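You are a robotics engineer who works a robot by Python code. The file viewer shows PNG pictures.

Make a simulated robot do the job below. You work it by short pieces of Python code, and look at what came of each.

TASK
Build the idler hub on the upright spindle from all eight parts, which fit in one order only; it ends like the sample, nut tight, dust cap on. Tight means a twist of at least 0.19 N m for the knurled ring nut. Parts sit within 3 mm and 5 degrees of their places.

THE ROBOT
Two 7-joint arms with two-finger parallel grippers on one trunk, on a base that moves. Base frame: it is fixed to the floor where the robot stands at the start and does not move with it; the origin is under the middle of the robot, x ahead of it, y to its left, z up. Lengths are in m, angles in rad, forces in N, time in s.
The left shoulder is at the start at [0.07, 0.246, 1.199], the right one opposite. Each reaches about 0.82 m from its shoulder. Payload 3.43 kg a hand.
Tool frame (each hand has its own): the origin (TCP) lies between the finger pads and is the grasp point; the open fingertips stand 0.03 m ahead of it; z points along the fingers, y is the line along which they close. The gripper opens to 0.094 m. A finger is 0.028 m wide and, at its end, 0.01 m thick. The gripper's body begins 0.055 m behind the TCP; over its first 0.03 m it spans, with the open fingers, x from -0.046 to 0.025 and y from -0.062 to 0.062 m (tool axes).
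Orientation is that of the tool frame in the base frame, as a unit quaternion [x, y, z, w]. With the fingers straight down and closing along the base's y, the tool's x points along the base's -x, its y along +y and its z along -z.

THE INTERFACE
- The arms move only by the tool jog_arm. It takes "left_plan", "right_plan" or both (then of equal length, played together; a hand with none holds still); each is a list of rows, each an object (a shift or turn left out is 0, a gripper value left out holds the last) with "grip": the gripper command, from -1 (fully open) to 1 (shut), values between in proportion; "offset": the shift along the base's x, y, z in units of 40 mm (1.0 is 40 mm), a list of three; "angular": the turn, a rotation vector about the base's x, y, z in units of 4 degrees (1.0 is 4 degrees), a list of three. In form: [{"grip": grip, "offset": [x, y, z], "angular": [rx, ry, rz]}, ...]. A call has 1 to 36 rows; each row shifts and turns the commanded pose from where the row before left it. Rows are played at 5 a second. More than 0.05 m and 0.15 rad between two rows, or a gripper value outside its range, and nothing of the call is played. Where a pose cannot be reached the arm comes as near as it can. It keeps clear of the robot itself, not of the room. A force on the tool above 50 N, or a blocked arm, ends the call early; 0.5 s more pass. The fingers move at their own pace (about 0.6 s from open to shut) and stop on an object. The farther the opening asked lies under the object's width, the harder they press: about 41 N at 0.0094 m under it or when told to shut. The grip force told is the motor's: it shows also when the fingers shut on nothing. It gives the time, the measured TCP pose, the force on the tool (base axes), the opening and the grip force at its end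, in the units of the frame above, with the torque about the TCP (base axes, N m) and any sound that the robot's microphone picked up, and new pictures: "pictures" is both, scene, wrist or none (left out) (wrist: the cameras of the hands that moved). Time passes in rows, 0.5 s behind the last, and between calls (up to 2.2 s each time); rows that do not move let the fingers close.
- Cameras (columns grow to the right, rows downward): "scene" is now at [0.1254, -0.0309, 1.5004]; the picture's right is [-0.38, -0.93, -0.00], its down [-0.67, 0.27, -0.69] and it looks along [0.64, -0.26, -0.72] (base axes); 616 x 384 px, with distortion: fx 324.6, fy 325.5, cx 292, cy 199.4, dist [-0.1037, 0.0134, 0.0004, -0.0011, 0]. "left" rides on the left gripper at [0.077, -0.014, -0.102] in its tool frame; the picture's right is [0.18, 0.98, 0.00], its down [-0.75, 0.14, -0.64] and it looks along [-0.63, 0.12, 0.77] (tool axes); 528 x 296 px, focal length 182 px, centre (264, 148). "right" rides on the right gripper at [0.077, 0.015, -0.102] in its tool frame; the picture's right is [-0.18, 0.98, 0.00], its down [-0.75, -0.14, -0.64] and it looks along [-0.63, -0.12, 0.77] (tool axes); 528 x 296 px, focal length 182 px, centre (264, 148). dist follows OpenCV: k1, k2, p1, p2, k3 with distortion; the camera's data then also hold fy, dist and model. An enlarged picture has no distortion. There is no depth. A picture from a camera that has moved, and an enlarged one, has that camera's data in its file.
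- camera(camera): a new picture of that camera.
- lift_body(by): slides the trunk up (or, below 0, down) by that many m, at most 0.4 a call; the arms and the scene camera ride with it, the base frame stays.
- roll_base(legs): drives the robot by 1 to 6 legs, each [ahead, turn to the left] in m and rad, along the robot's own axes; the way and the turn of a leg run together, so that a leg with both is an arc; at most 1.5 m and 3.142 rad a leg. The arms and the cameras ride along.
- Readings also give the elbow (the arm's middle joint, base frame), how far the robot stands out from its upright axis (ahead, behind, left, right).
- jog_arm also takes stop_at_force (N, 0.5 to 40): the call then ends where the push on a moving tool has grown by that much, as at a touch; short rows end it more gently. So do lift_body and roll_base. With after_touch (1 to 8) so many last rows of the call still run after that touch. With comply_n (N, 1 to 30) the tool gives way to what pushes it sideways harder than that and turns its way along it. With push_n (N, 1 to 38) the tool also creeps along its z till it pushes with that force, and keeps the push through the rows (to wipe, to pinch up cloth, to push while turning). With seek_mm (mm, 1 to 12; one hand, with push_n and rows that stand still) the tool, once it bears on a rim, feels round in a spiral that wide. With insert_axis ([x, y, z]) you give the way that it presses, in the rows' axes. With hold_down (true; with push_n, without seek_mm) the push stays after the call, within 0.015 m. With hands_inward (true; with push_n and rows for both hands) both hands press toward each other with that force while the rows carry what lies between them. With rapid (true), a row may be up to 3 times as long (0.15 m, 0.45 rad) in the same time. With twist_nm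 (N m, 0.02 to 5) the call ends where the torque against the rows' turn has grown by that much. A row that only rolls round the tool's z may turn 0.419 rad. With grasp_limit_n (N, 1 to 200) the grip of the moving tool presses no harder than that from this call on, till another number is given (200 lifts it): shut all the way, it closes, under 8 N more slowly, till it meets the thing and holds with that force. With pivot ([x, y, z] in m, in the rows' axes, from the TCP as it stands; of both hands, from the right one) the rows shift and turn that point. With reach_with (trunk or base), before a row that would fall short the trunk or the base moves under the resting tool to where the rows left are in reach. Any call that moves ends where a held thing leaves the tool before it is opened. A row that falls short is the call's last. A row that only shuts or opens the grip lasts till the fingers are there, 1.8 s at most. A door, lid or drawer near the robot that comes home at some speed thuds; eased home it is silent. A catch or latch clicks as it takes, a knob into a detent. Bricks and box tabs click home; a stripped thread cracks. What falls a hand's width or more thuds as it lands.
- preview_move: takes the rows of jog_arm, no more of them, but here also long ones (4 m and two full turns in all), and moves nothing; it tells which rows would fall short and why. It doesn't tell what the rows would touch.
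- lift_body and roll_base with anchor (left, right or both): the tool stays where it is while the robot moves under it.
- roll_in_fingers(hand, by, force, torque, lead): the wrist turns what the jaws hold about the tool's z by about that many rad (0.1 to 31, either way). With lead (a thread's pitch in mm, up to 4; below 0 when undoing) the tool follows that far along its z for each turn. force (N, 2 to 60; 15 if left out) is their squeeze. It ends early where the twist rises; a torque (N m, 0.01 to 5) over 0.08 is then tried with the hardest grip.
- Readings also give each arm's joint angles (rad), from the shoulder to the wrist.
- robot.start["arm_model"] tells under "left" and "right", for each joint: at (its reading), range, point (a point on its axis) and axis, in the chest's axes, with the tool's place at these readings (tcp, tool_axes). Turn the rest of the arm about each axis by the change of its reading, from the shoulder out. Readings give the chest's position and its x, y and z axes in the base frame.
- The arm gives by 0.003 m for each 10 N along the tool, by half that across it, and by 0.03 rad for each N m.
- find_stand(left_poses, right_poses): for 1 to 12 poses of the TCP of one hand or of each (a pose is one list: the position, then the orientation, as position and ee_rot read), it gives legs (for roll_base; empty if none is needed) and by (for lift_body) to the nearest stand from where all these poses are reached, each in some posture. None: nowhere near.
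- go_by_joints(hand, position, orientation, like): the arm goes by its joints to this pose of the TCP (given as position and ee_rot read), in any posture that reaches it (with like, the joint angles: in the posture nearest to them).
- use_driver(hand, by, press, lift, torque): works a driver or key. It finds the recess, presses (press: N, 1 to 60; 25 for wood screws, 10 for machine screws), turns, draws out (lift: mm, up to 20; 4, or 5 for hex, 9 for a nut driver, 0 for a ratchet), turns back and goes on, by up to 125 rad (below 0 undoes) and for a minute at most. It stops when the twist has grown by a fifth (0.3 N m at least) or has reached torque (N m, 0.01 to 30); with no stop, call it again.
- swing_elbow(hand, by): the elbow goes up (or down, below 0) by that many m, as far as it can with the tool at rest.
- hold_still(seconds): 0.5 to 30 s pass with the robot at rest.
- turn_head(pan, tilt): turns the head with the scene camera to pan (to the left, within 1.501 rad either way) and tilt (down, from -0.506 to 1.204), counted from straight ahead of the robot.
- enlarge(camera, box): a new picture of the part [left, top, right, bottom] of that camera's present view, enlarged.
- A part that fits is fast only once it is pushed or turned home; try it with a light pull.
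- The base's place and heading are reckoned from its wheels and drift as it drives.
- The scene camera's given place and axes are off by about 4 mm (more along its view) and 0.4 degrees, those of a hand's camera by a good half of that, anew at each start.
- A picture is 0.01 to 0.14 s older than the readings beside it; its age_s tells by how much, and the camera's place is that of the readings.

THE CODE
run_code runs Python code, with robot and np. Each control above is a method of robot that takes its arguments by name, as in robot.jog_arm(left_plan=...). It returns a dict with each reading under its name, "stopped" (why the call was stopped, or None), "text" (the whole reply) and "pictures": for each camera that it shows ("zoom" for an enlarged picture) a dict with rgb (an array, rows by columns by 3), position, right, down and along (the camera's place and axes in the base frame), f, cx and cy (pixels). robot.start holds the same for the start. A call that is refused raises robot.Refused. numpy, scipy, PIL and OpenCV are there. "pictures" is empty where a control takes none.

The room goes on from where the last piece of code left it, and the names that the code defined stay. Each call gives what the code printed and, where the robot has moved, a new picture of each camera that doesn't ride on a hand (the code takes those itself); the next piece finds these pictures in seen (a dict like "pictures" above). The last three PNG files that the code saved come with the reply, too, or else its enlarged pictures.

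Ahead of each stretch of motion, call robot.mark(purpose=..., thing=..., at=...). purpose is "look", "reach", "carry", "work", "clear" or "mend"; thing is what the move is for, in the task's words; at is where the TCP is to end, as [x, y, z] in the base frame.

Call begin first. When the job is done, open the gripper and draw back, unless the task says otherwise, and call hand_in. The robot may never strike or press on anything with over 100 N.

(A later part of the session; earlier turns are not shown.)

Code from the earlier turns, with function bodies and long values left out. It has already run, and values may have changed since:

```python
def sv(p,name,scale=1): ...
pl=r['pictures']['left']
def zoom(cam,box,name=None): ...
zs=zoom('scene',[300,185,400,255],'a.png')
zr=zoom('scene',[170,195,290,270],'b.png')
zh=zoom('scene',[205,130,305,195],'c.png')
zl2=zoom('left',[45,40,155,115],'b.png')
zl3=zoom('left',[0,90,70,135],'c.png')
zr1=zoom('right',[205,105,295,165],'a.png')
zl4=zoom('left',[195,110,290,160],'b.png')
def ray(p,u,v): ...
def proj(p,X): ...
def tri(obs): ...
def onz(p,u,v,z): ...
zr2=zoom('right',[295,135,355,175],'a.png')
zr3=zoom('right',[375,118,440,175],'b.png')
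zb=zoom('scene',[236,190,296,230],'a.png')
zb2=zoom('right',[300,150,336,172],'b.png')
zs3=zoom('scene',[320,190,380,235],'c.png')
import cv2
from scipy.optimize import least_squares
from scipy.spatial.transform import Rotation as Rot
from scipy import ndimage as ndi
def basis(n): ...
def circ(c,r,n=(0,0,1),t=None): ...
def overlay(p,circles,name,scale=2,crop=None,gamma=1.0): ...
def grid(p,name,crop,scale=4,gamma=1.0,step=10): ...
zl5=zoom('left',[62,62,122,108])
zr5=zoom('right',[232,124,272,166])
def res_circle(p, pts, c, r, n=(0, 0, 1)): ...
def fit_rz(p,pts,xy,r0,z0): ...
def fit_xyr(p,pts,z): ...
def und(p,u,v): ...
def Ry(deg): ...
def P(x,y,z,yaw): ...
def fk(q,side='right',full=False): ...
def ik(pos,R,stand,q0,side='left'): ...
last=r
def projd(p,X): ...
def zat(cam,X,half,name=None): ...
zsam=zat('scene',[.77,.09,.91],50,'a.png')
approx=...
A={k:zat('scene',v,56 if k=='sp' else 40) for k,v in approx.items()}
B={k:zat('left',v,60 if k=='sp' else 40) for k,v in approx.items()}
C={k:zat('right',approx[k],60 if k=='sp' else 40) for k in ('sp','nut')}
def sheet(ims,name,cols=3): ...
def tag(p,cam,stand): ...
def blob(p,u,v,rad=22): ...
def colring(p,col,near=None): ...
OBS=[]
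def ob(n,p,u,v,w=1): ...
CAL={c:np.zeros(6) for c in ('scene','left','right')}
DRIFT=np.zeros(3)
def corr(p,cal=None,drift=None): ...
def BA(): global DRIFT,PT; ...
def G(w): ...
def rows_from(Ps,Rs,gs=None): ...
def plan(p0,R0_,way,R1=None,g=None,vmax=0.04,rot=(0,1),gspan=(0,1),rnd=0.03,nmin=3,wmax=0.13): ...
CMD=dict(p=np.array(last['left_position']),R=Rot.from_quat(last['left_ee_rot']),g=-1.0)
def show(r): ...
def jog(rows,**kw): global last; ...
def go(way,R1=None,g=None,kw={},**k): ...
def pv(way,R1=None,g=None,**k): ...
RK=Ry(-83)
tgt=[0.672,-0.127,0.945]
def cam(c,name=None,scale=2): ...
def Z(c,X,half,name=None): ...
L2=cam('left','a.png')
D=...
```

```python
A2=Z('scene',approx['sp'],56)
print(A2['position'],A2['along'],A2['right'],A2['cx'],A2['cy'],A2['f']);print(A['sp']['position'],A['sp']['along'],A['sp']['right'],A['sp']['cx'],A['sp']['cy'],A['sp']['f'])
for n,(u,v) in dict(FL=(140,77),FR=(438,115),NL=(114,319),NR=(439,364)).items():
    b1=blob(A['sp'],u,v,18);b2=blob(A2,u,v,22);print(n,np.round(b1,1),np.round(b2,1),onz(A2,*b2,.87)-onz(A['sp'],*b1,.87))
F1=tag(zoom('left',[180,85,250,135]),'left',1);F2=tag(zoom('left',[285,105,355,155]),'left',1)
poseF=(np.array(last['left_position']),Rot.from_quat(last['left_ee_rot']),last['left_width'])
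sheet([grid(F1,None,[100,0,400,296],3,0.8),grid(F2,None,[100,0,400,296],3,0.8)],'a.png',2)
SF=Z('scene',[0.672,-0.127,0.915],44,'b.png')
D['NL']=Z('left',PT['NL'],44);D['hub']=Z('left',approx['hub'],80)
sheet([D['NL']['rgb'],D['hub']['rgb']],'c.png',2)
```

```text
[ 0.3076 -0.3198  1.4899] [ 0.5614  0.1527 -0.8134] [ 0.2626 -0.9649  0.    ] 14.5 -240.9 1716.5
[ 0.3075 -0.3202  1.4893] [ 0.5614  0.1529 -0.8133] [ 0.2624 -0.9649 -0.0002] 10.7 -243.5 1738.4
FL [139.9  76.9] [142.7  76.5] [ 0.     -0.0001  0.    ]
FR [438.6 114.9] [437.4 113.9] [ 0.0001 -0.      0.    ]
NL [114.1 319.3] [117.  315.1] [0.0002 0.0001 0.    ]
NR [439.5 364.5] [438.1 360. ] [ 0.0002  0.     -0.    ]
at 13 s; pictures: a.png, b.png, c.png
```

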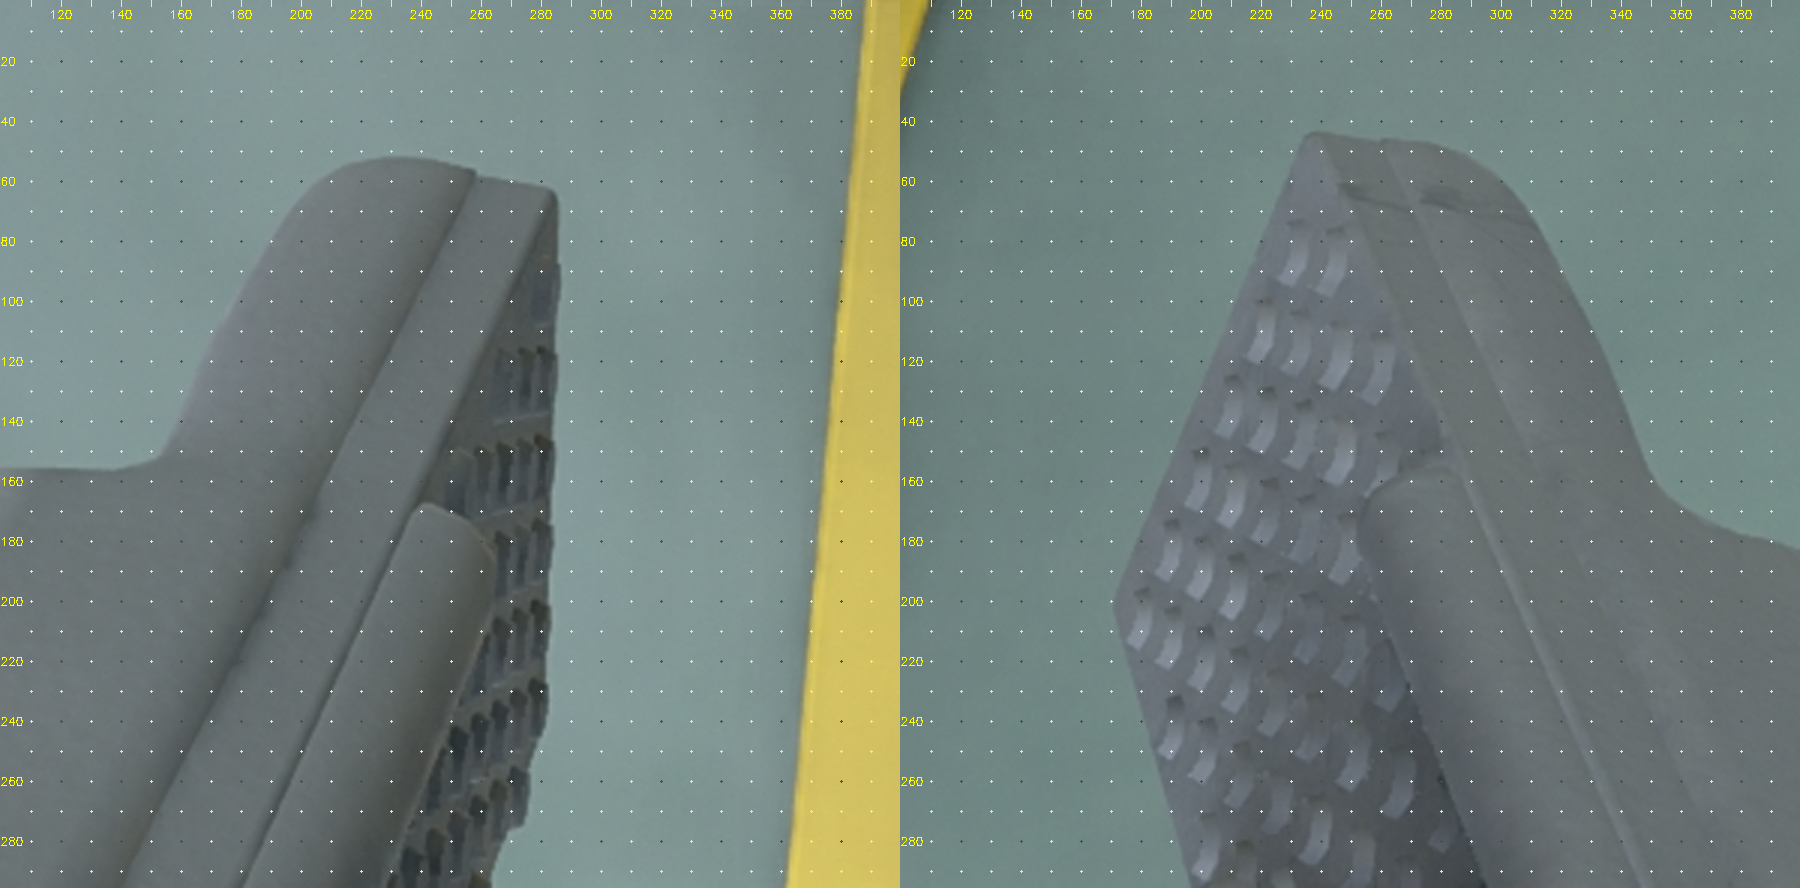

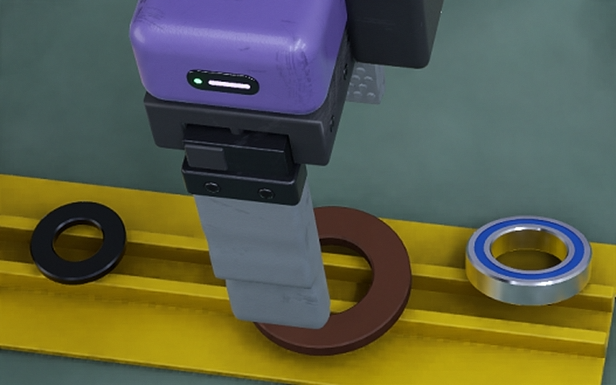

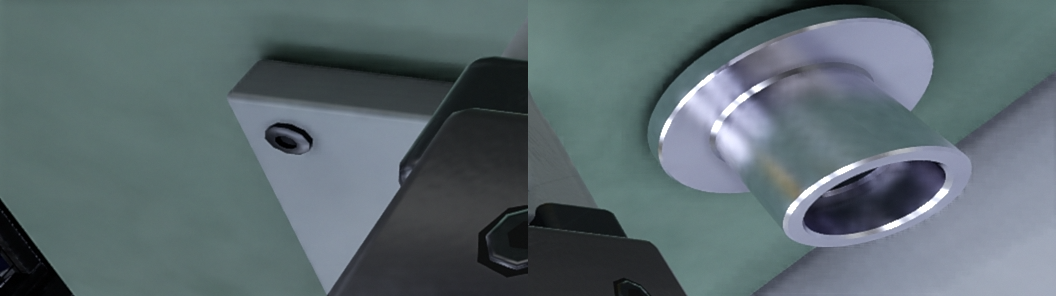

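```python
def edgepts(p,c,r,n=(0,0,1),rad=6,arc=(0,360),N=72,minG=6):
    im=cv2.GaussianBlur(np.asarray(p['rgb']).astype(np.float32),(0,0),0.8)
    t=np.radians(np.linspace(arc[0],arc[1],N,endpoint=False));uv=proj(p,circ(c,r,n,t));uv2=proj(p,circ(c,r,n,t+1e-3))
    T=uv2-uv;Nn=np.stack([T[:,1],-T[:,0]],1);Nn/=np.linalg.norm(Nn,axis=1)[:,None]
    s=np.arange(-rad,rad+.01,.25);out=[];H,W=im.shape[:2]
    for q,nn in zip(uv,Nn):
        Q=q+np.outer(s,nn)
        if Q.min()<1 or Q[:,0].max()>W-2 or Q[:,1].max()>H-2: continue
        v=np.stack([ndi.map_coordinates(im[...,k],[Q[:,1],Q[:,0]],order=1) for k in range(3)],1)
        g=np.linalg.norm(ndi.gaussian_filter1d(v,2,axis=0,order=1),axis=1)*4;i=g.argmax()
        if g[i]>minG and 1<i<len(s)-2: out.append(Q[i])
    return np.array(out)
def fitc(p,c,r,n=(0,0,1),rads=(8,4,2.5),arc=(0,360),fixr=False,**k):
    # centre moves in the circle's plane
    a,b,n=basis(n);c=np.array(c,float)
    for rad in rads:
        pts=edgepts(p,c,r,n,rad,arc,**k)
        s=least_squares(lambda x:np.r_[res_circle(p,pts,c+a*x[0]+b*x[1],r+x[2],n),x[2]*(1e6 if fixr else 0)],[0,0,0],x_scale=1e-3,loss='soft_l1',f_scale=.5)
        c=c+a*s.x[0]+b*s.x[1];r=r+s.x[2]
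    return c,r,float(np.median(np.abs(s.fun))),pts
OBS[:]=[o for o in OBS if o[0]!='seal']
for p,u,v in [(zb,129.5,261),(A['seal'],304.5,188),(B['seal'],262.5,160),(D['seal'],286,143)]:
    q=corr(p);c,rr,e,_=fitc(q,onz(q,u,v,0.872),0.0153,rads=(5,3,2));print(c,rr,e,proj(q,c));ob('seal',p,*proj(q,c)[0])
def ringcenter(p,col,n,z):
    q=corr(p);pts,uv=colring(p,col);c=onz(q,*uv,z);a,b,n=basis(n);pts=pts[::max(1,len(pts)//80)]
    s=least_squares(lambda x:res_circle(q,pts,c+a*x[0]+b*x[1],x[2],n),[0,0,.018],x_scale=1e-3,loss='soft_l1')
    c=c+a*s.x[0]+b*s.x[1];return proj(q,c)[0],c,s.x[2],np.median(np.abs(s.fun))
ps=[zb,zb2,A['blue'],B['blue'],D['blue']]
E=[(corr(p),colring(p,'blue')[0][::12]) for p in ps]
def fb(x): return np.concatenate([res_circle(q,pts,PT['blue']+q['right']*x[3+2*i]+q['down']*x[4+2*i],x[2],(x[0],x[1],1)) for i,(q,pts) in enumerate(E)])
s=least_squares(fb,[.33,.04,.0185]+[0]*10,x_scale=[.05,.05]+[1e-3]*11,loss='soft_l1');nb=basis([s.x[0],s.x[1],1])[2]
print('blue normal',nb,np.degrees(np.arccos(nb[2])),np.degrees(np.arctan2(nb[1],nb[0])),s.x[2],np.median(np.abs(s.fun)))
OBS[:]=[o for o in OBS if o[0]!='blue']
for p in ps: ob('blue',p,*ringcenter(p,'blue',nb,PT['blue'][2])[0])
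ob('rkNR',D['blue'],45,159,.6);ob('NL',D['NL'],288.5,139);ob('hub',D['hub'],347,197,.6)
BA()
pF,RF,wF=poseF
for p in (F1,F2):
    for q in (p,corr(p)): print([np.round(proj(q,pF+RF.apply([x,y*wF/2,.03]))[0],1) for y in ([-1] if p is F1 else [1]) for x in (.014,-.014)])
```

```text
[ 0.6716 -0.128   0.872 ] 0.015082678740253042 0.15846721767428368 [[128.0361 260.7775]]
[ 0.6715 -0.1279  0.872 ] 0.015189580808423241 0.29067963118135176 [[303.7964 186.1886]]
[ 0.6719 -0.1279  0.872 ] 0.015125616712462483 0.03285538519138716 [[260.2656 161.5203]]
[ 0.6753 -0.1244  0.872 ] 0.015321363601084012 0.455769748891672 [[283.6369 140.9546]]
blue normal [0.3887 0.0435 0.9204] 23.0223390825597 6.388725042670677 0.018036985458638306 0.2461081945719953
{'scene': array([ 0.0033, -0.0005, -0.0046,  0.0022, -0.0017,  0.0068]), 'left': array([-0.0004, -0.0002,  0.0005, -0.0013,  0.    ,  0.0019]), 'right': array([-0.0011,  0.0014,  0.0053,  0.002 , -0.0014,  0.0025])} [0.0004 0.0026 0.0023]
sd [0.0013 0.0016 0.0017 0.0017 0.0018 0.001  0.0006 0.0013 0.0016 0.0018
 0.0013 0.0006 0.001  0.0014 0.0018 0.0023 0.002  0.001  0.0005 0.0006
 0.0009]
FL [ 0.6043 -0.2934  0.866 ] [0.0003 0.0003 0.0021]
FR [ 0.6179 -0.4082  0.8663] [0.0004 0.0003 0.0021]
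NL [ 0.5092 -0.305   0.8656] [0.0003 0.0004 0.002 ]
NR [ 0.5227 -0.4196  0.8664] [0.0003 0.0004 0.002 ]
blue [ 0.7019 -0.1895  0.8704] [0.0004 0.0004 0.0021]
cap [ 0.8181 -0.2239  0.8734] [0.0009 0.0006 0.0024]
hub [ 0.9179 -0.1479  0.9087] [0.0008 0.0006 0.0022]
nut [ 0.8831 -0.315   0.8654] [0.001  0.0006 0.0023]
red [0.6542 0.0243 0.875 ] [0.0006 0.0005 0.0022]
rkNL [0.6183 0.0723 0.8538] [0.0008 0.0008 0.0024]
rkNR [ 0.6548 -0.2247  0.8536] [0.0004 0.0004 0.0021]
seal [ 0.6752 -0.1273  0.8686] [0.0004 0.0004 0.0021]
sleeve [ 0.6867 -0.5673  0.8836] [0.0006 0.0007 0.0022]
top [ 0.5637 -0.3571  0.9532] [0.0003 0.0004 0.002 ]
washer [ 0.6687 -0.041   0.8666] [0.0006 0.0006 0.0022]
res [0.6 0.6 0.8 0.8 0.3 0.1 0.6 0.9 0.4 0.4 0.2 0.7 0.5 0.4 0.3 0.6 0.2 1.5
 1.6 0.2 0.6 1.2 1.1 1.  0.1 0.4 0.7 1.  0.6 0.7 0.3 0.9 0.4 1.5 0.8 1.7
 1.1 0.8 0.9 0.1 0.7 0.2 0.9 0.7 0.6 0.3 0.1 0.6 0.6 0.1 1.8 2.9 0.7 0.5
 0.9 0.8 0.9 1.8 0.6 0.3 0.1 0.2 0.6 0.5]
[array([279.9,  47.8]), array([275.5, 231.1])]
[array([281.1,  47.1]), array([276.9, 231.1])]
[array([216.8,  26.5]), array([152.3, 189.3])]
[array([220.3,  25.2]), array([155.5, 188.6])]
at 13 s; pictures: none, as the robot has not moved
```

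```python
EXTRA=[]
def tipres(cal,X):
    q1=corr(F1,cal);q2=corr(F2,cal);f=lambda q,x,y:proj(q,pF+RF.apply([x,y*(wF/2+.0006),.03]))[0]
    e1=f(q1,.014,-1)-[286,61];e2=f(q2,.014,1)-[235,41];e3=f(q2,-.014,1)-[170,203]
    return np.array([(e1[0]+e2[0])/2/1.5,(e1[1]+e2[1]+2*e3[1])/4/3])
EXTRA.append(tipres)
def BA(verbose=True):
    global DRIFT,PT
    names=sorted({o[0] for o in OBS});X0=np.array([PT[n] if n in PT else tri([(corr(o[1]),o[2],o[3]) for o in OBS if o[0]==n])[0] for n in names])
    sig=np.r_[.003,.003,.006,[.005]*3,[.002,.002,.003],[.003]*3,[.002,.002,.003],[.003]*3,.02,.02,.03]
    def f(x):
        cal=dict(scene=x[:6],left=x[6:12],right=x[12:18]);X=x[21:].reshape(-1,3);out=[];cache={}
        for n,p,u,v,w in OBS:
            if id(p) not in cache: cache[id(p)]=corr(p,cal,x[18:21])
            q=cache[id(p)];Xi=X[names.index(n)];dep=(Xi-q['position'])@q['along']
            out.append((proj(q,Xi)[0]-[u,v])*dep/q['f']/0.0003*w)
        return np.r_[np.concatenate(out),np.concatenate([g(cal,dict(zip(names,X))) for g in EXTRA]),x[:21]/sig]
    s=least_squares(f,np.r_[CAL['scene'],CAL['left'],CAL['right'],DRIFT,X0.ravel()],x_scale=1e-3,loss='soft_l1')
    x=s.x;CAL.update(scene=x[:6],left=x[6:12],right=x[12:18]);DRIFT=x[18:21];PT=dict(zip(names,x[21:].reshape(-1,3)))
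    sd=np.sqrt(np.diag(np.linalg.inv(s.jac.T@s.jac)))
    print(CAL,DRIFT);print('sd left',sd[6:12])
    for i,n in enumerate(names): print(n,PT[n],sd[21+3*i:24+3*i])
    e=np.linalg.norm(s.fun[:2*len(OBS)].reshape(-1,2),axis=1);print('res',np.round(e[-14:],1),'extra',s.fun[2*len(OBS):-21])
BA()
print('bolts mean',np.mean([PT[k] for k in ('FL','FR','NL','NR')],0))
q=corr(D['seal']);c=PT['seal']
print(fitc(q,c,.0153)[:3],fitc(q,c,.0275,arc=(190,350))[:3])
overlay(q,[(c,.0153),(c,.0275),(c-[0,0,.005],.0153),(c-[0,0,.005],.0275)],'a.png',3,[150,0,420,260])
```

```text
{'scene': array([ 0.0038,  0.0022, -0.0016,  0.0023, -0.0022,  0.0062]), 'left': array([-0.0016, -0.0023,  0.0035, -0.0002,  0.0019,  0.0016]), 'right': array([-0.0016, -0.0007,  0.0087,  0.0026, -0.0006,  0.0016])} [0.     0.0028 0.0018]
sd left [0.0005 0.0006 0.0011 0.0017 0.0013 0.0005]
FL [ 0.6039 -0.2937  0.8621] [0.0003 0.0003 0.0012]
FR [ 0.6178 -0.4085  0.8622] [0.0004 0.0004 0.0012]
NL [ 0.5089 -0.3053  0.8618] [0.0003 0.0004 0.0012]
NR [ 0.5226 -0.4199  0.8624] [0.0003 0.0004 0.0012]
blue [ 0.7013 -0.1897  0.8667] [0.0004 0.0004 0.0012]
cap [ 0.8175 -0.2241  0.8697] [0.0009 0.0006 0.0017]
hub [ 0.9172 -0.148   0.9051] [0.0008 0.0006 0.0014]
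nut [ 0.8827 -0.3152  0.8616] [0.001  0.0006 0.0015]
red [0.6532 0.0239 0.8718] [0.0006 0.0005 0.0014]
rkNL [0.6178 0.072  0.8499] [0.0008 0.0008 0.0016]
rkNR [ 0.6542 -0.225   0.8499] [0.0004 0.0004 0.0012]
seal [ 0.6745 -0.1276  0.865 ] [0.0004 0.0004 0.0012]
sleeve [ 0.687  -0.5679  0.879 ] [0.0006 0.0007 0.0014]
top [ 0.5635 -0.3575  0.9492] [0.0004 0.0004 0.0012]
washer [ 0.6678 -0.0414  0.8632] [0.0006 0.0006 0.0014]
res [1.6 2.9 0.8 0.2 1.1 1.  0.9 1.7 0.4 0.5 0.3 0.  0.7 0.6] extra [-1.9212 -0.4618]
bolts mean [ 0.5633 -0.3569  0.8621]
(array([ 0.6743, -0.1278,  0.865 ]), np.float64(0.015536157658725444), 0.49367860635172317) (array([ 0.6748, -0.1275,  0.865 ]), np.float64(0.027796162416771082), 0.0217445842899547)
at 13 s; pictures: a.png
```

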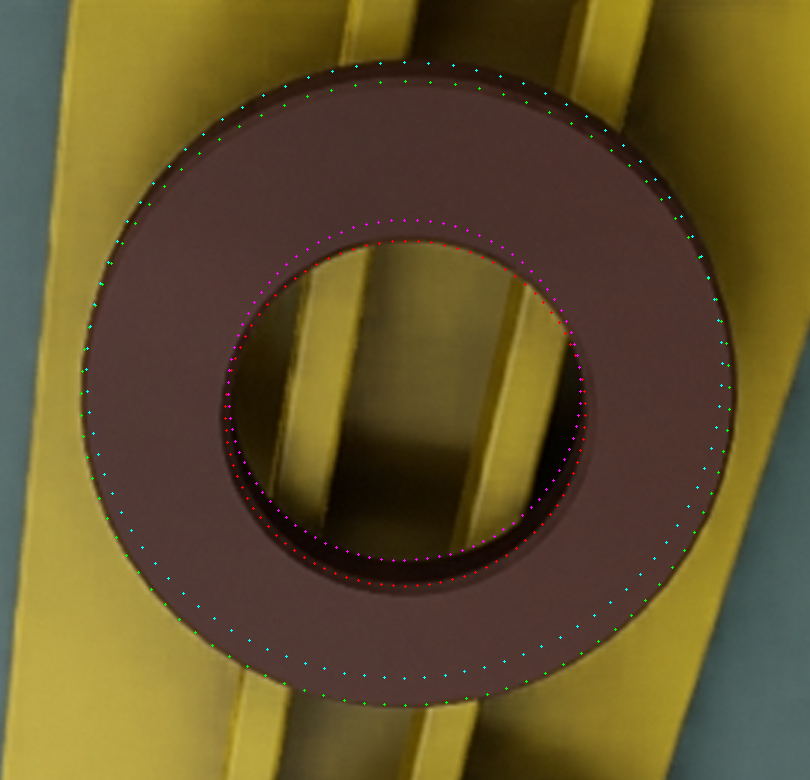

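```python
robot.mark(purpose='reach',thing='brown seal ring on the rack',at=[0.6745,-0.1276,0.8880])
r=go([[0.6742,-0.1272,0.8882]],vmax=0.02)
D2=Z('left',PT['seal'],66);q=corr(D2);c2=fitc(q,PT['seal'],.0278,arc=(170,370));print(c2[:3])
def tcp(r=None):
    r=r or last;return np.array(r['left_position']),Rot.from_quat(r['left_ee_rot'])
def tcp_from_cam(p):
    # the tool pose that goes with a left camera picture (more digits than ee_rot)
    M=np.stack([p['right'],p['down'],p['along']],1);Rm=Rot.from_matrix(M@MC.T);return np.array(p['position'])-Rm.apply(PC),Rm
ps=[(pl,np.array(robot.start['left_position']),Rot.from_quat(robot.start['left_ee_rot'])),(L2,pF,RF),(D2,*tcp())]
for p,a,b in ps: print(b.inv().apply(p['position']-a),Rot.from_matrix(b.as_matrix().T@np.stack([p['right'],p['down'],p['along']],1)).as_rotvec())
sv(D2,'a.png',2);Z('scene',PT['seal'],44,'b.png')
```

```text
stopped None | pos [0.6748, -0.128, 0.8887] err mm [ 0.6 -0.8  0.5] rot err deg [ 0.1  -0.24  0.06] F [0.6, 0.6, -0.3] T [-0.07, -0.01, 0.0] w 0.075 gf 0.0 q [2.389, 1.061, 0.234, 2.101, -1.236, -1.044, -0.091] chest [0.1891, -0.3236, 1.1993]
   > left joints allow a turn about the tool's z of: [2.967, -5.061]
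(array([ 0.6742, -0.1278,  0.865 ]), np.float64(0.027687186238808736), 0.025622835993531715)
[ 0.077  -0.0163 -0.1018] [-0.5793 -0.4808  1.3256]
[ 0.076  -0.0135 -0.1019] [-0.5819 -0.4821  1.3256]
[ 0.0758 -0.0141 -0.1014] [-0.5817 -0.4831  1.3237]
at 15 s; pictures: scene, a.png, b.png
```

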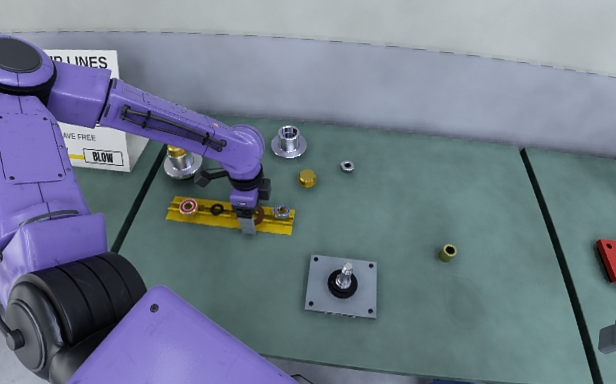

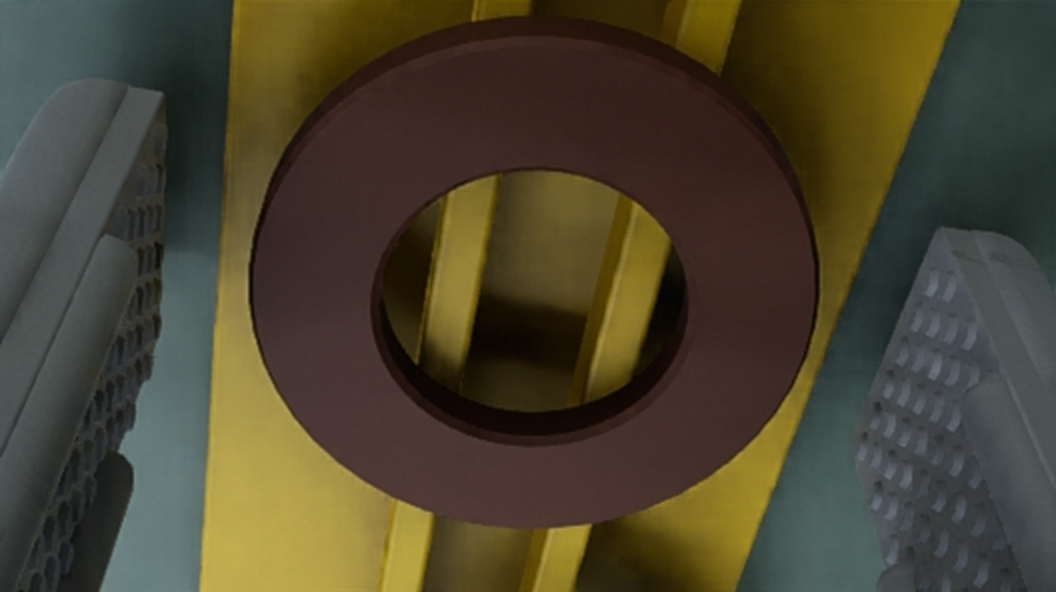

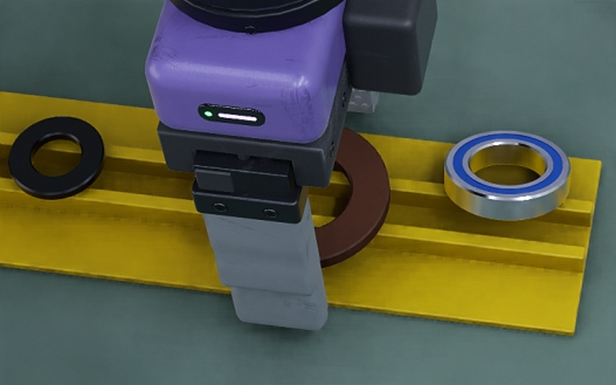

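```python
PC=np.array([0.0768,-0.0142,-0.1018]);MC=Rot.from_rotvec([-0.581,-0.482,1.325]).as_matrix()
pF,RF=tcp_from_cam(L2)
ob('seal',D2,*proj(q,c2[0])[0])
r=jog([{'grip':1.0},{'grip':1.0}],grasp_limit_n=25)
D3=Z('left',PT['seal'],66,'a.png')
BA()
q=corr(D3);c3=fitc(q,PT['seal'],.0277,arc=(200,350));c4=fitc(q,c3[0],.0153,arc=(20,170),rads=(4,3,2));print(c3[:3],c4[:3])
pT,RT=tcp_from_cam(D3);print(pT,RT.as_euler('xyz',degrees=True),'in hand',RT.inv().apply(c3[0]-pT),RT.inv().apply(c4[0]-pT))
```

```text
stopped None | pos [0.6748, -0.128, 0.8883] err mm [ 0.6 -0.8  0.1] rot err deg [ 0.09 -0.08  0.06] F [0.3, 0.7, 0.4] T [0.01, -0.02, -0.02] w 0.0552 gf 24.0 q [2.388, 1.061, 0.234, 2.1, -1.236, -1.042, -0.091] chest [0.1891, -0.3236, 1.1993]
   > left_mean force: [-0.03, -0.02, 0.13]
   > right_mean force: [0.27, -0.16, -0.07]
   > left joints allow a turn about the tool's z of: [2.967, -5.061]
{'scene': array([ 0.0037,  0.0011, -0.003 ,  0.0023, -0.0021,  0.0064]), 'left': array([-0.0012, -0.0012,  0.0021, -0.0004,  0.0013,  0.0018]), 'right': array([-0.0014,  0.0002,  0.0072,  0.0022, -0.0008,  0.0019])} [0.0002 0.0027 0.0019]
sd left [0.0004 0.0005 0.001  0.0016 0.0011 0.0005]
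FL [ 0.604  -0.2935  0.8639] [0.0003 0.0003 0.0011]
FR [ 0.6178 -0.4084  0.8641] [0.0004 0.0003 0.0011]
NL [ 0.509  -0.3052  0.8635] [0.0003 0.0004 0.001 ]
NR [ 0.5226 -0.4198  0.8642] [0.0003 0.0003 0.0011]
blue [ 0.7015 -0.1896  0.8685] [0.0003 0.0004 0.0011]
cap [ 0.8177 -0.2241  0.8715] [0.0009 0.0006 0.0016]
hub [ 0.9174 -0.1479  0.9068] [0.0008 0.0006 0.0013]
nut [ 0.8828 -0.3151  0.8634] [0.001  0.0006 0.0014]
red [0.6535 0.024  0.8734] [0.0005 0.0005 0.0012]
rkNL [0.6179 0.072  0.8518] [0.0008 0.0008 0.0015]
rkNR [ 0.6544 -0.2249  0.8517] [0.0004 0.0004 0.0011]
seal [ 0.6747 -0.1275  0.8668] [0.0003 0.0004 0.0011]
sleeve [ 0.6869 -0.5676  0.881 ] [0.0006 0.0006 0.0013]
top [ 0.5636 -0.3573  0.951 ] [0.0003 0.0004 0.0011]
washer [ 0.6681 -0.0413  0.8649] [0.0006 0.0006 0.0013]
res [3.  0.9 0.3 1.3 0.4 0.9 1.8 0.5 0.5 0.1 0.1 0.7 0.6 0.6] extra [-0.9137 -0.223 ]
(array([ 0.6752, -0.1276,  0.8668]), np.float64(0.027701530152993092), 0.04270342048426) (array([ 0.675 , -0.1278,  0.8668]), np.float64(0.015280557338631923), 0.24045236690243063)
[ 0.6751 -0.1291  0.8879] [179.7847   0.025   97.112 ] in hand [0.0015 0.0003 0.021 ] [ 0.0014 -0.      0.021 ]
at 16 s; pictures: scene, a.png
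```

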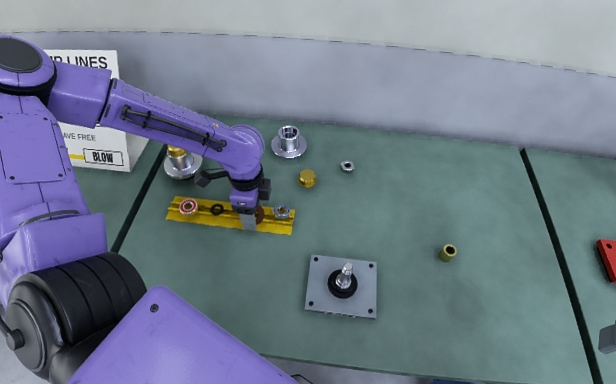

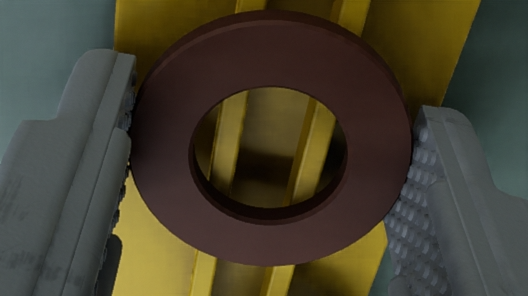

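```python
SP=np.array([0.5635,-0.3571]);ZS=0.951
def sync(p):
    # offset between where the tool really is (camera pose) and my running command
    pT,RT=tcp_from_cam(p);print('true tcp',pT,'vs cmd mm',np.round((pT-CMD['p'])*1000,2),'rot',np.round(np.degrees((RT*CMD['R'].inv()).as_rotvec()),2));return pT,RT
pT,RT=sync(D3);CMD['p']=pT.copy()
inh=np.array([0.0015,0.0001,0.021])
o=RK.apply(inh);tgt=[SP[0]-o[0],SP[1]-o[1],ZS+0.026+0.010]
robot.mark(purpose='carry',thing='seal ring onto the spindle',at=[tgt[0],tgt[1],0.904])
r=go([[pT[0],pT[1],0.93],[tgt[0]+0.03,tgt[1]+0.06,1.005],[tgt[0],tgt[1],1.005],tgt])
L3=cam('left','a.png');pT,RT=sync(L3)
E1=Z('left',pT+RT.apply(inh),66,'b.png');Z('scene',[*SP,ZS],44,'c.png')
```

```text
true tcp [ 0.6751 -0.1291  0.8879] vs cmd mm [ 0.88 -1.95 -0.31] rot [ 0.   -0.22  0.11]
stopped None | pos [0.5626, -0.3577, 0.9869] err mm [-1.   0.9 -0.1] rot err deg [ 0.09 -0.08 -0.03] F [0.2, -0.6, -0.2] T [-0.01, -0.02, 0.01] w 0.0552 gf 23.9 q [2.379, 0.37, 0.768, 2.199, -0.812, -1.005, 0.464] chest [0.189, -0.3237, 1.1992]
   > left joints allow a turn about the tool's z of: [4.363, -3.491]
true tcp [ 0.5624 -0.3581  0.9885] vs cmd mm [-1.15  0.47  1.5 ] rot [ 0.1  -0.06 -0.02]
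at 19 s; pictures: scene, a.png, b.png, c.png
```

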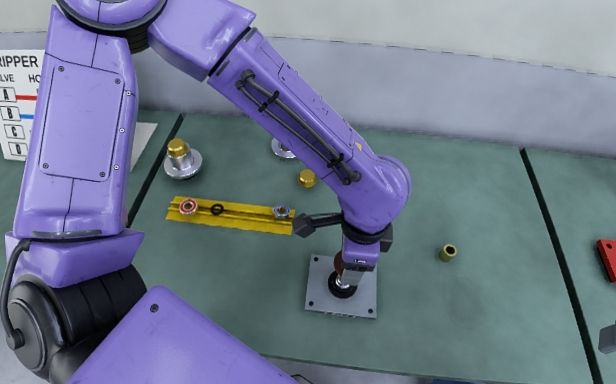

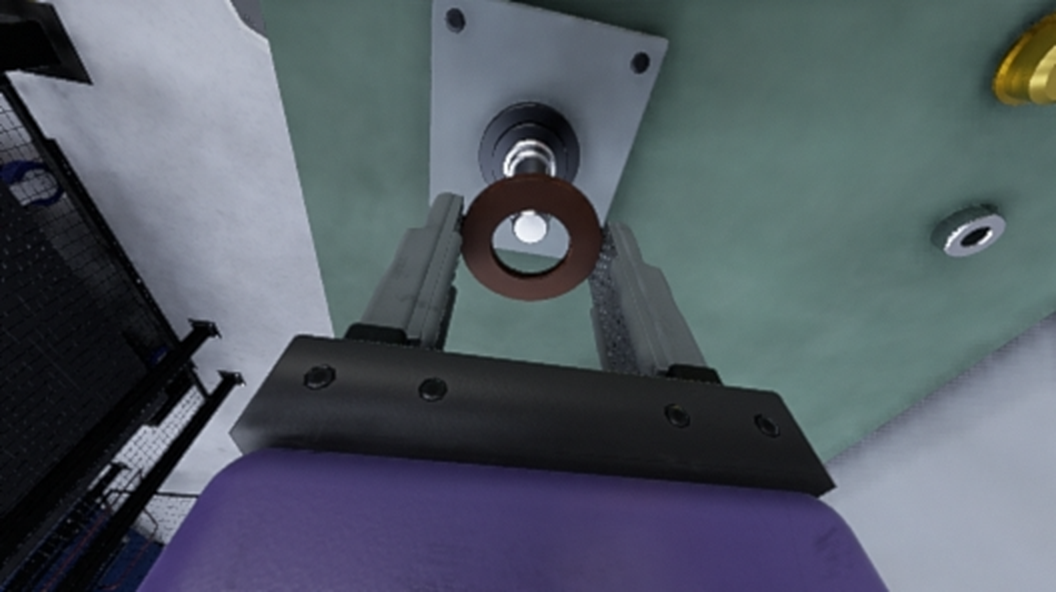

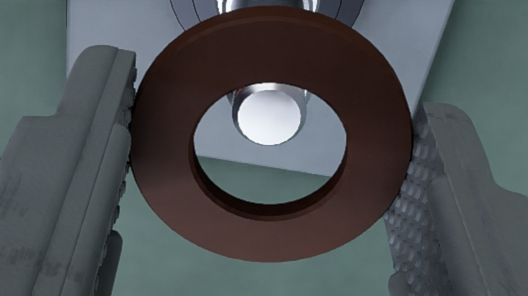

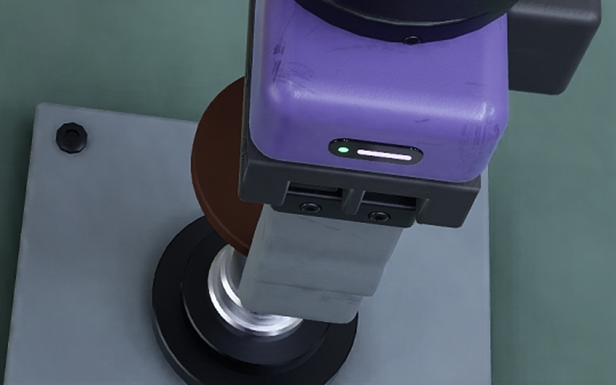

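```python
E2=Z('left',[*SP,ZS],44);E3=Z('left',[*SP,0.878],50);E4=Z('left',PT['NL'],44);E5=Z('left',PT['FL'],44);E6=Z('left',PT['nut'],44)
q=corr(E2);ct=fitc(q,[*SP,ZS],.0066,rads=(5,3,2));print('top',ct[:3])
q1=corr(E1);c3=fitc(q1,pT+RT.apply(inh),.0277,arc=(200,350));c4=fitc(q1,c3[0],.0153,arc=(20,170),rads=(4,3,2));print(c3[:3],c4[:3],RT.inv().apply(c3[0]-pT),RT.inv().apply(c4[0]-pT))
q3=corr(E3);cb=fitc(q3,[*SP,ZS-.088],.030,arc=(20,175),rads=(4,3,2));print('base',cb[:3])
ims=[overlay(q,[(ct[0],ct[1]),([*SP,ZS],.0066)],None),overlay(q3,[([*SP,ZS-.088],.03),([*SP,ZS-.081],.03),([*SP,ZS-.073],.022),([*SP,ZS-.068],.015),([*SP,ZS-.059],.0125)],None,gamma=.7)]
for p,n in ((E4,'NL'),(E5,'FL')): ims.append(overlay(corr(p),[(PT[n],.0045)],None))
ims.append(overlay(corr(E6),[(PT['nut'],.008),(PT['nut'],.017)],None))
sheet(ims,'a.png',2)
```

```text
top (array([ 0.5628, -0.3578,  0.951 ]), np.float64(0.00666499295652867), 0.20637473388904148)
(array([ 0.5624, -0.3565,  0.9675]), np.float64(0.027733387310687786), 0.014282495867771803) (array([ 0.5623, -0.3564,  0.9675]), np.float64(0.015014382647763573), 0.24104352411655156) [0.0016 0.0002 0.021 ] [0.0017 0.     0.021 ]
base (array([ 0.5636, -0.3584,  0.863 ]), np.float64(0.030248325014812668), 0.5976252920863272)
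at 19 s; pictures: none, as the robot has not moved
```

View /workdir/runs/start0/a.png

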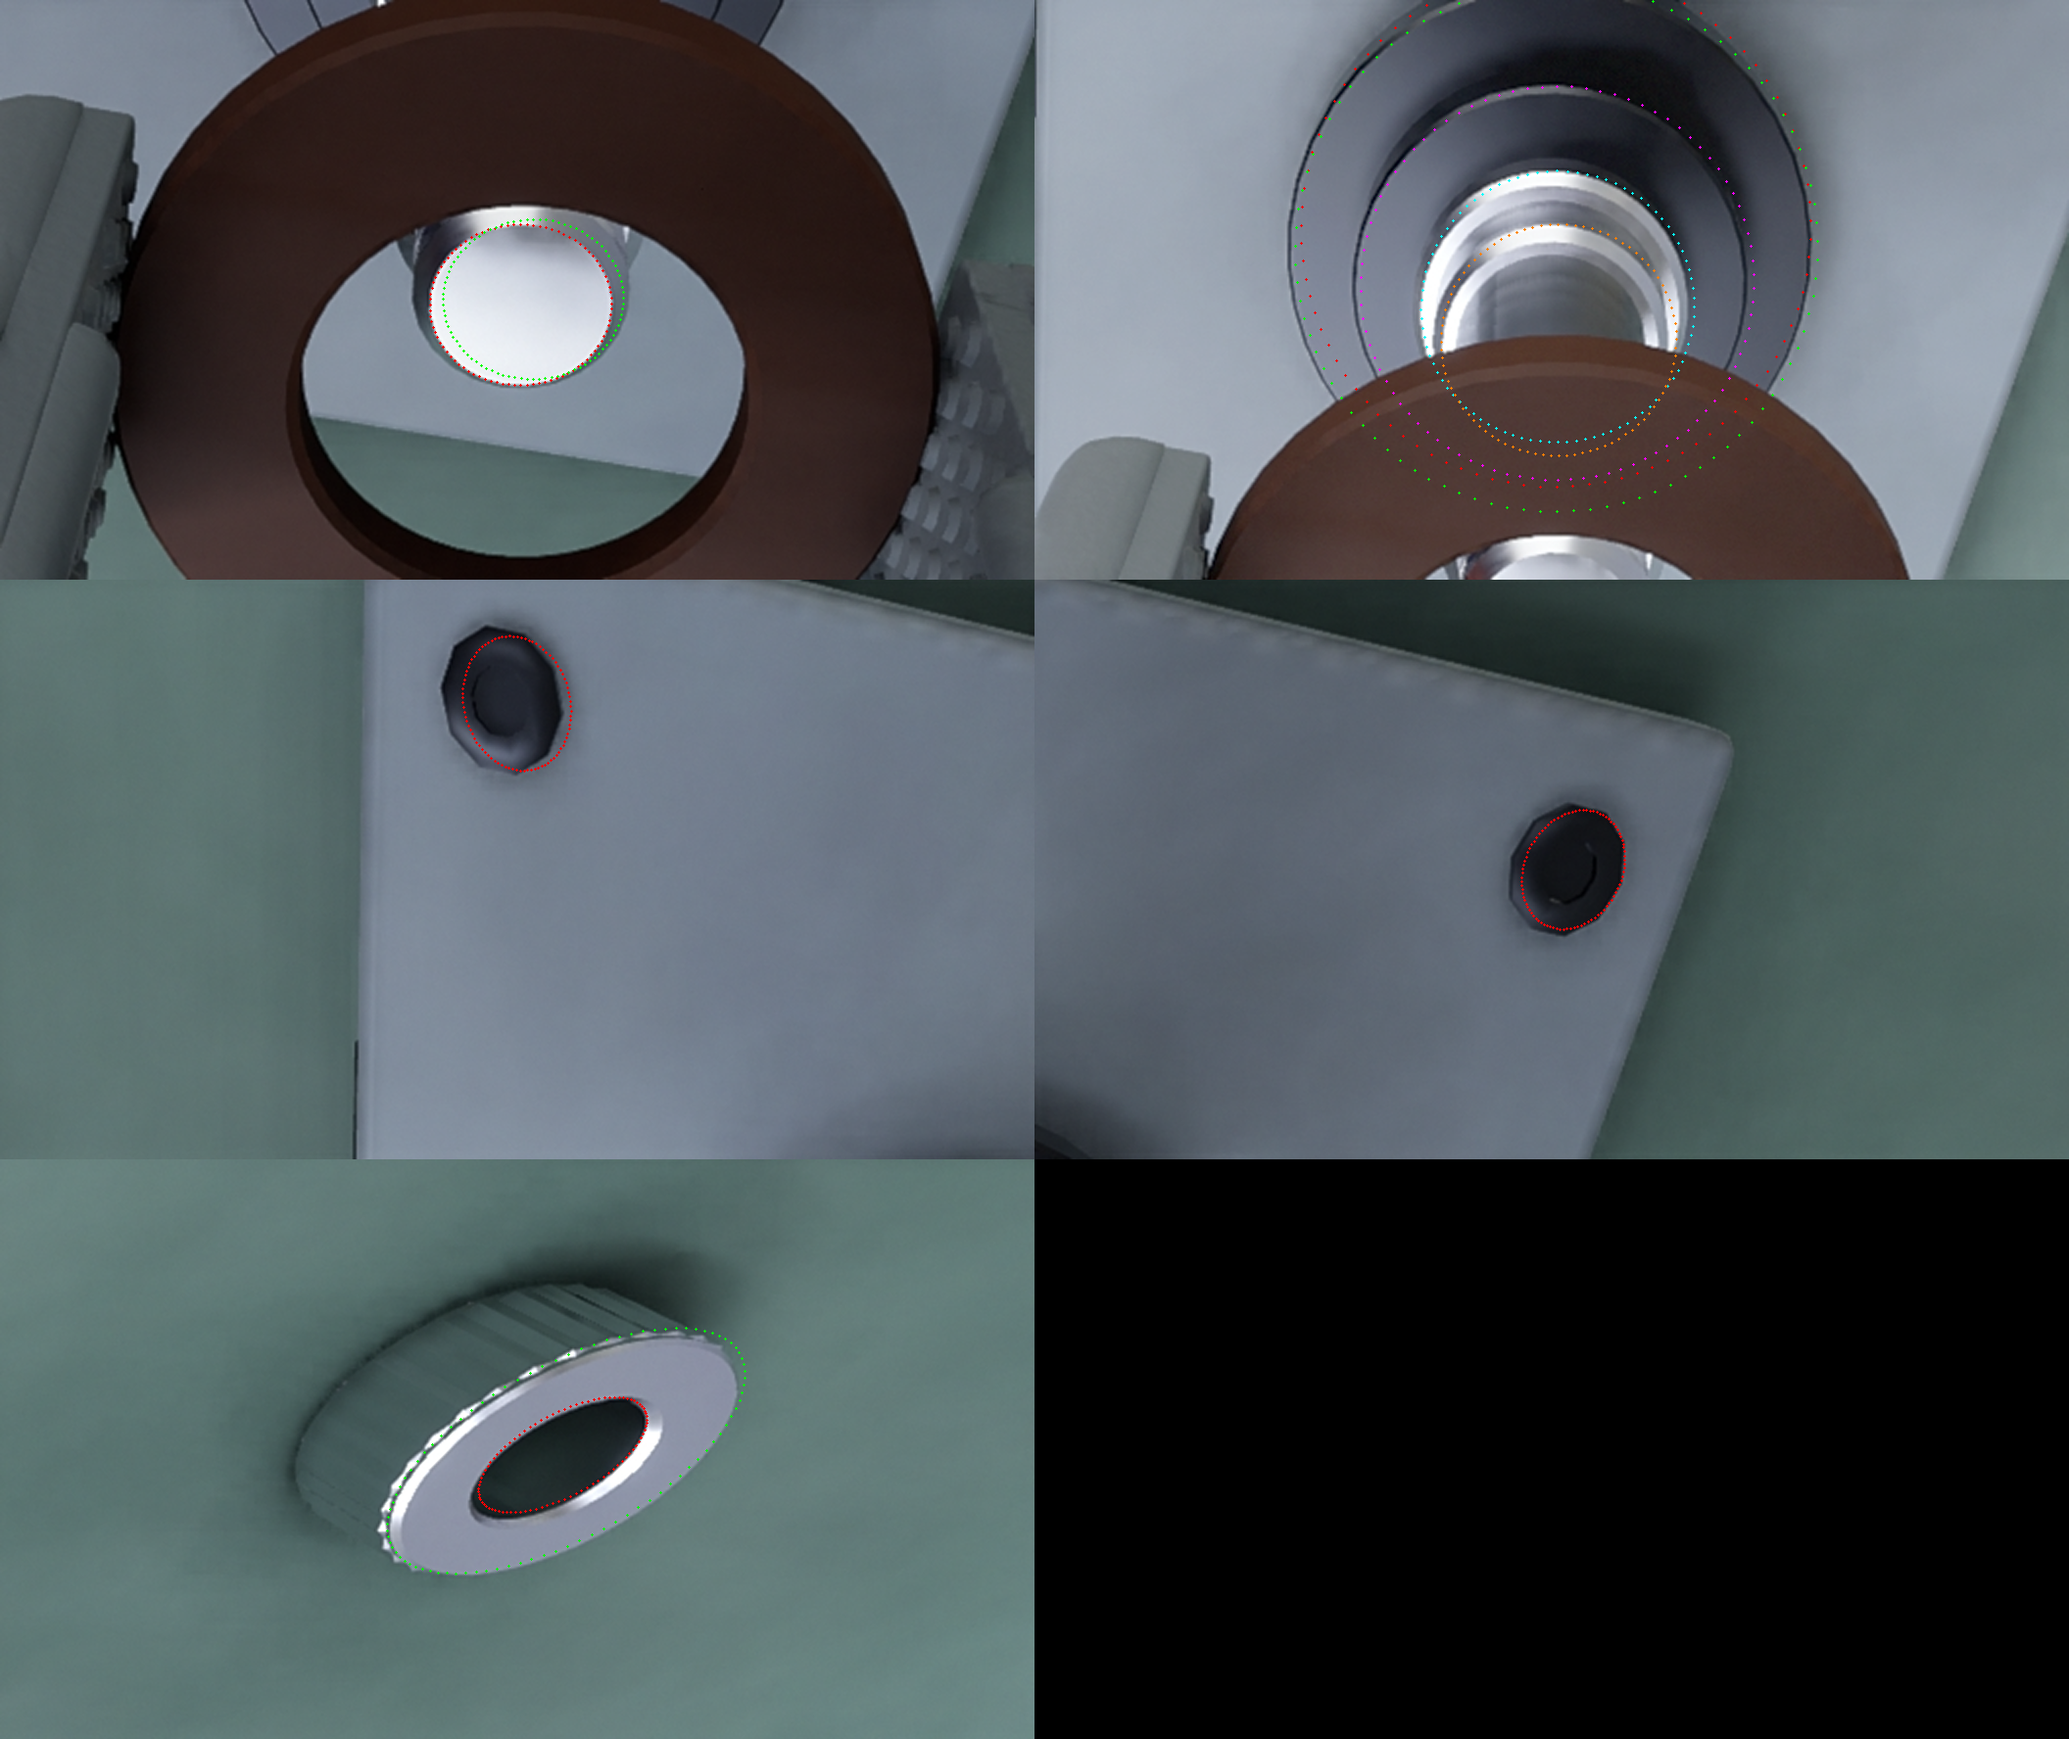

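```python
p=CMD['p']+[0.0005,-0.0008,0];p[2]=0.9140
r=go([p],vmax=0.02)
E1=Z('left',CMD['p']+RK.apply(inh),60);pT,RT=sync(E1);q1=corr(E1)
c3=fitc(q1,pT+RT.apply(inh),.0277,arc=(200,350));print(c3[:3],RT.inv().apply(c3[0]-pT))
E2=Z('left',[*SP,ZS-.012],60);q=corr(E2);ct=fitc(q,[0.5628,-0.3573,ZS],.0066,rads=(10,5,3,2));print('top',ct[:3])
xy=c3[0][:2]
sheet([overlay(q1,[(c3[0],c3[1]),([*xy,ZS-.059],.0125),([*xy,ZS-.015],.00995)],None,gamma=.7),overlay(q,[(ct[0],ct[1]),([*xy,ZS],.0066),([*xy,ZS-.015],.00995)],None)],'d.png',1)
```

```text
stopped None | pos [0.5633, -0.3577, 0.9151] err mm [-0.8  1.7  1.1] rot err deg [ 0.09 -0.08  0.06] F [-0.7, 0.1, -0.3] T [0.01, 0.01, 0.0] w 0.0552 gf 23.8 q [2.222, 0.255, 0.672, 2.15, -1.042, -0.819, 0.527] chest [0.1891, -0.3239, 1.1993]
   > left joints allow a turn about the tool's z of: [3.84, -2.967]
true tcp [ 0.5641 -0.3591  0.9137] vs cmd mm [-0.    0.3  -0.29] rot [ 0.03 -0.12  0.09]
(array([ 0.5642, -0.3576,  0.8927]), np.float64(0.0276355619638513), 0.14234611719049733) [0.0014 0.0002 0.021 ]
top (array([ 0.563 , -0.3583,  0.951 ]), np.float64(0.0072953550146676064), 0.3191384290623195)
at 21 s; pictures: scene, d.png
```

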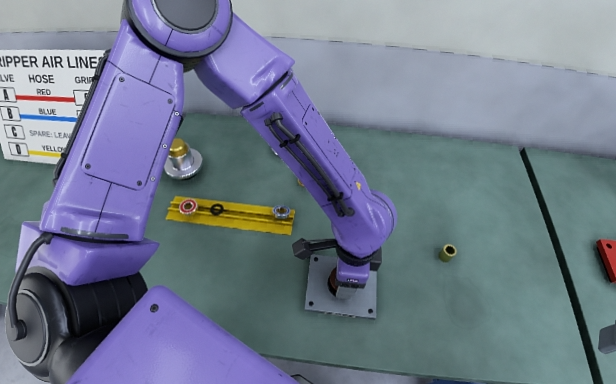

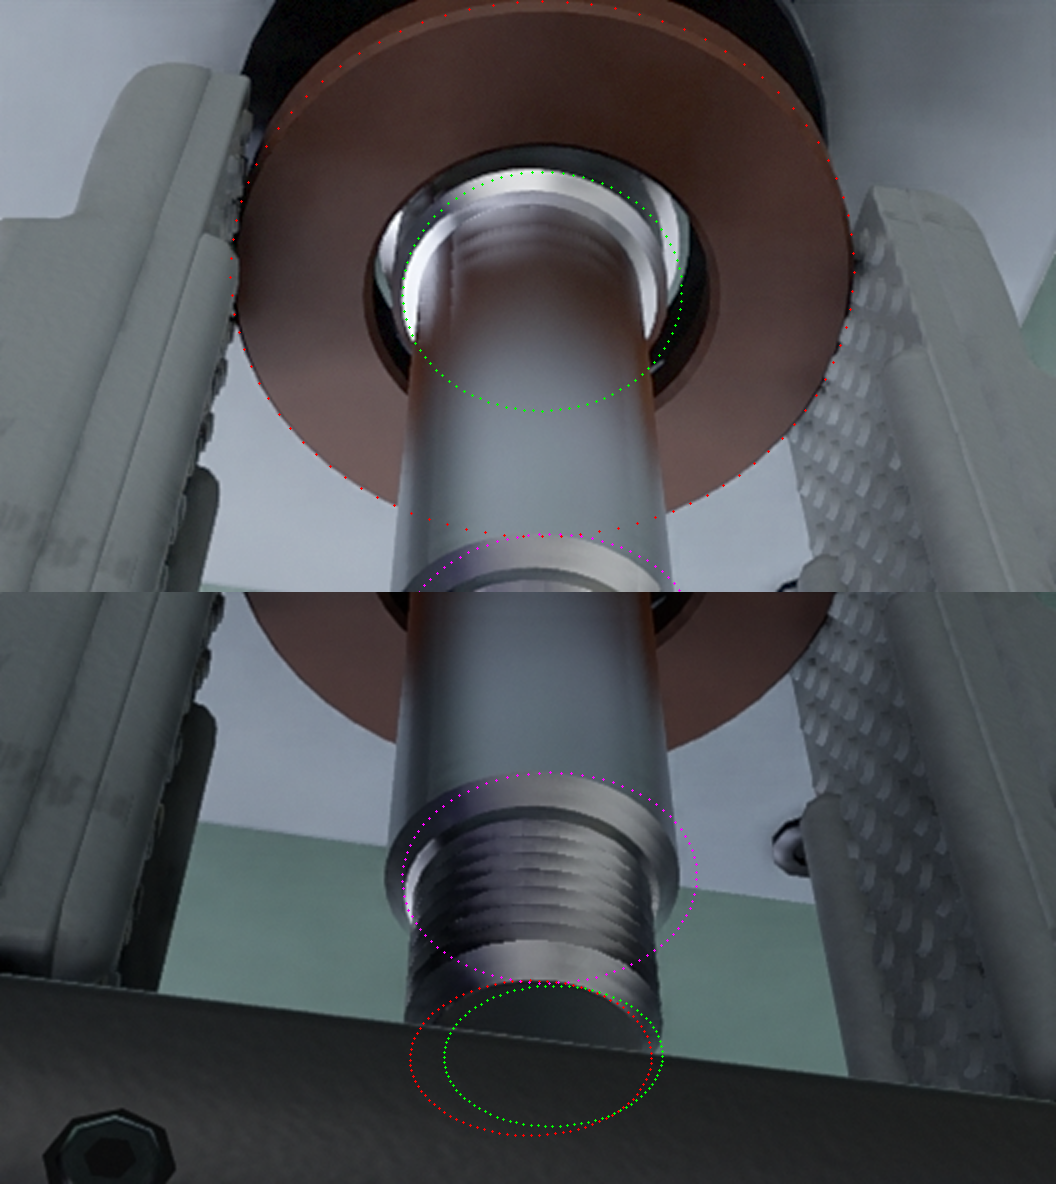

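```python
def lin(d,n,g=None):
    row={'offset':[float(x) for x in np.array(d)/n/0.04]}
    if g is not None: row['grip']=g
    return [dict(row) for _ in range(n)]
r=jog(lin([-0.001,0.0001,-0.002],1)+lin([0,0,-0.012],4),stop_at_force=8)
E1=Z('left',CMD['p']+RK.apply(inh),66,'a.png');pT,RT=sync(E1)
Rs=Z('right',[*SP,0.885],60,'b.png')
```

```text
stopped stopped in row 5 (left hand): the force on the tool changed by as much as was asked; the commanded pose now lies on the row's line, as far along as the tool got | pos [0.5628, -0.3581, 0.907] err mm [-0.3  1.2  7. ] rot err deg [ 0.09 -0.08 -0.03] F [-0.6, 0.4, -0.3] T [0.02, 0.0, -0.03] w 0.0552 gf 23.7 q [2.208, 0.234, 0.66, 2.143, -1.065, -0.794, 0.538] chest [0.189, -0.3236, 1.1992]
   > left joints allow a turn about the tool's z of: [3.84, -2.793]
   > stopped in row 5 (left hand): the force on the tool changed by as much as was asked; the commanded pose now lies on the row's line, as far along as the tool got
true tcp [ 0.562  -0.3586  0.9056] vs cmd mm [-1.09  0.68  5.6 ] rot [ 0.03 -0.11  0.03]
at 22 s; pictures: scene, a.png, b.png
```

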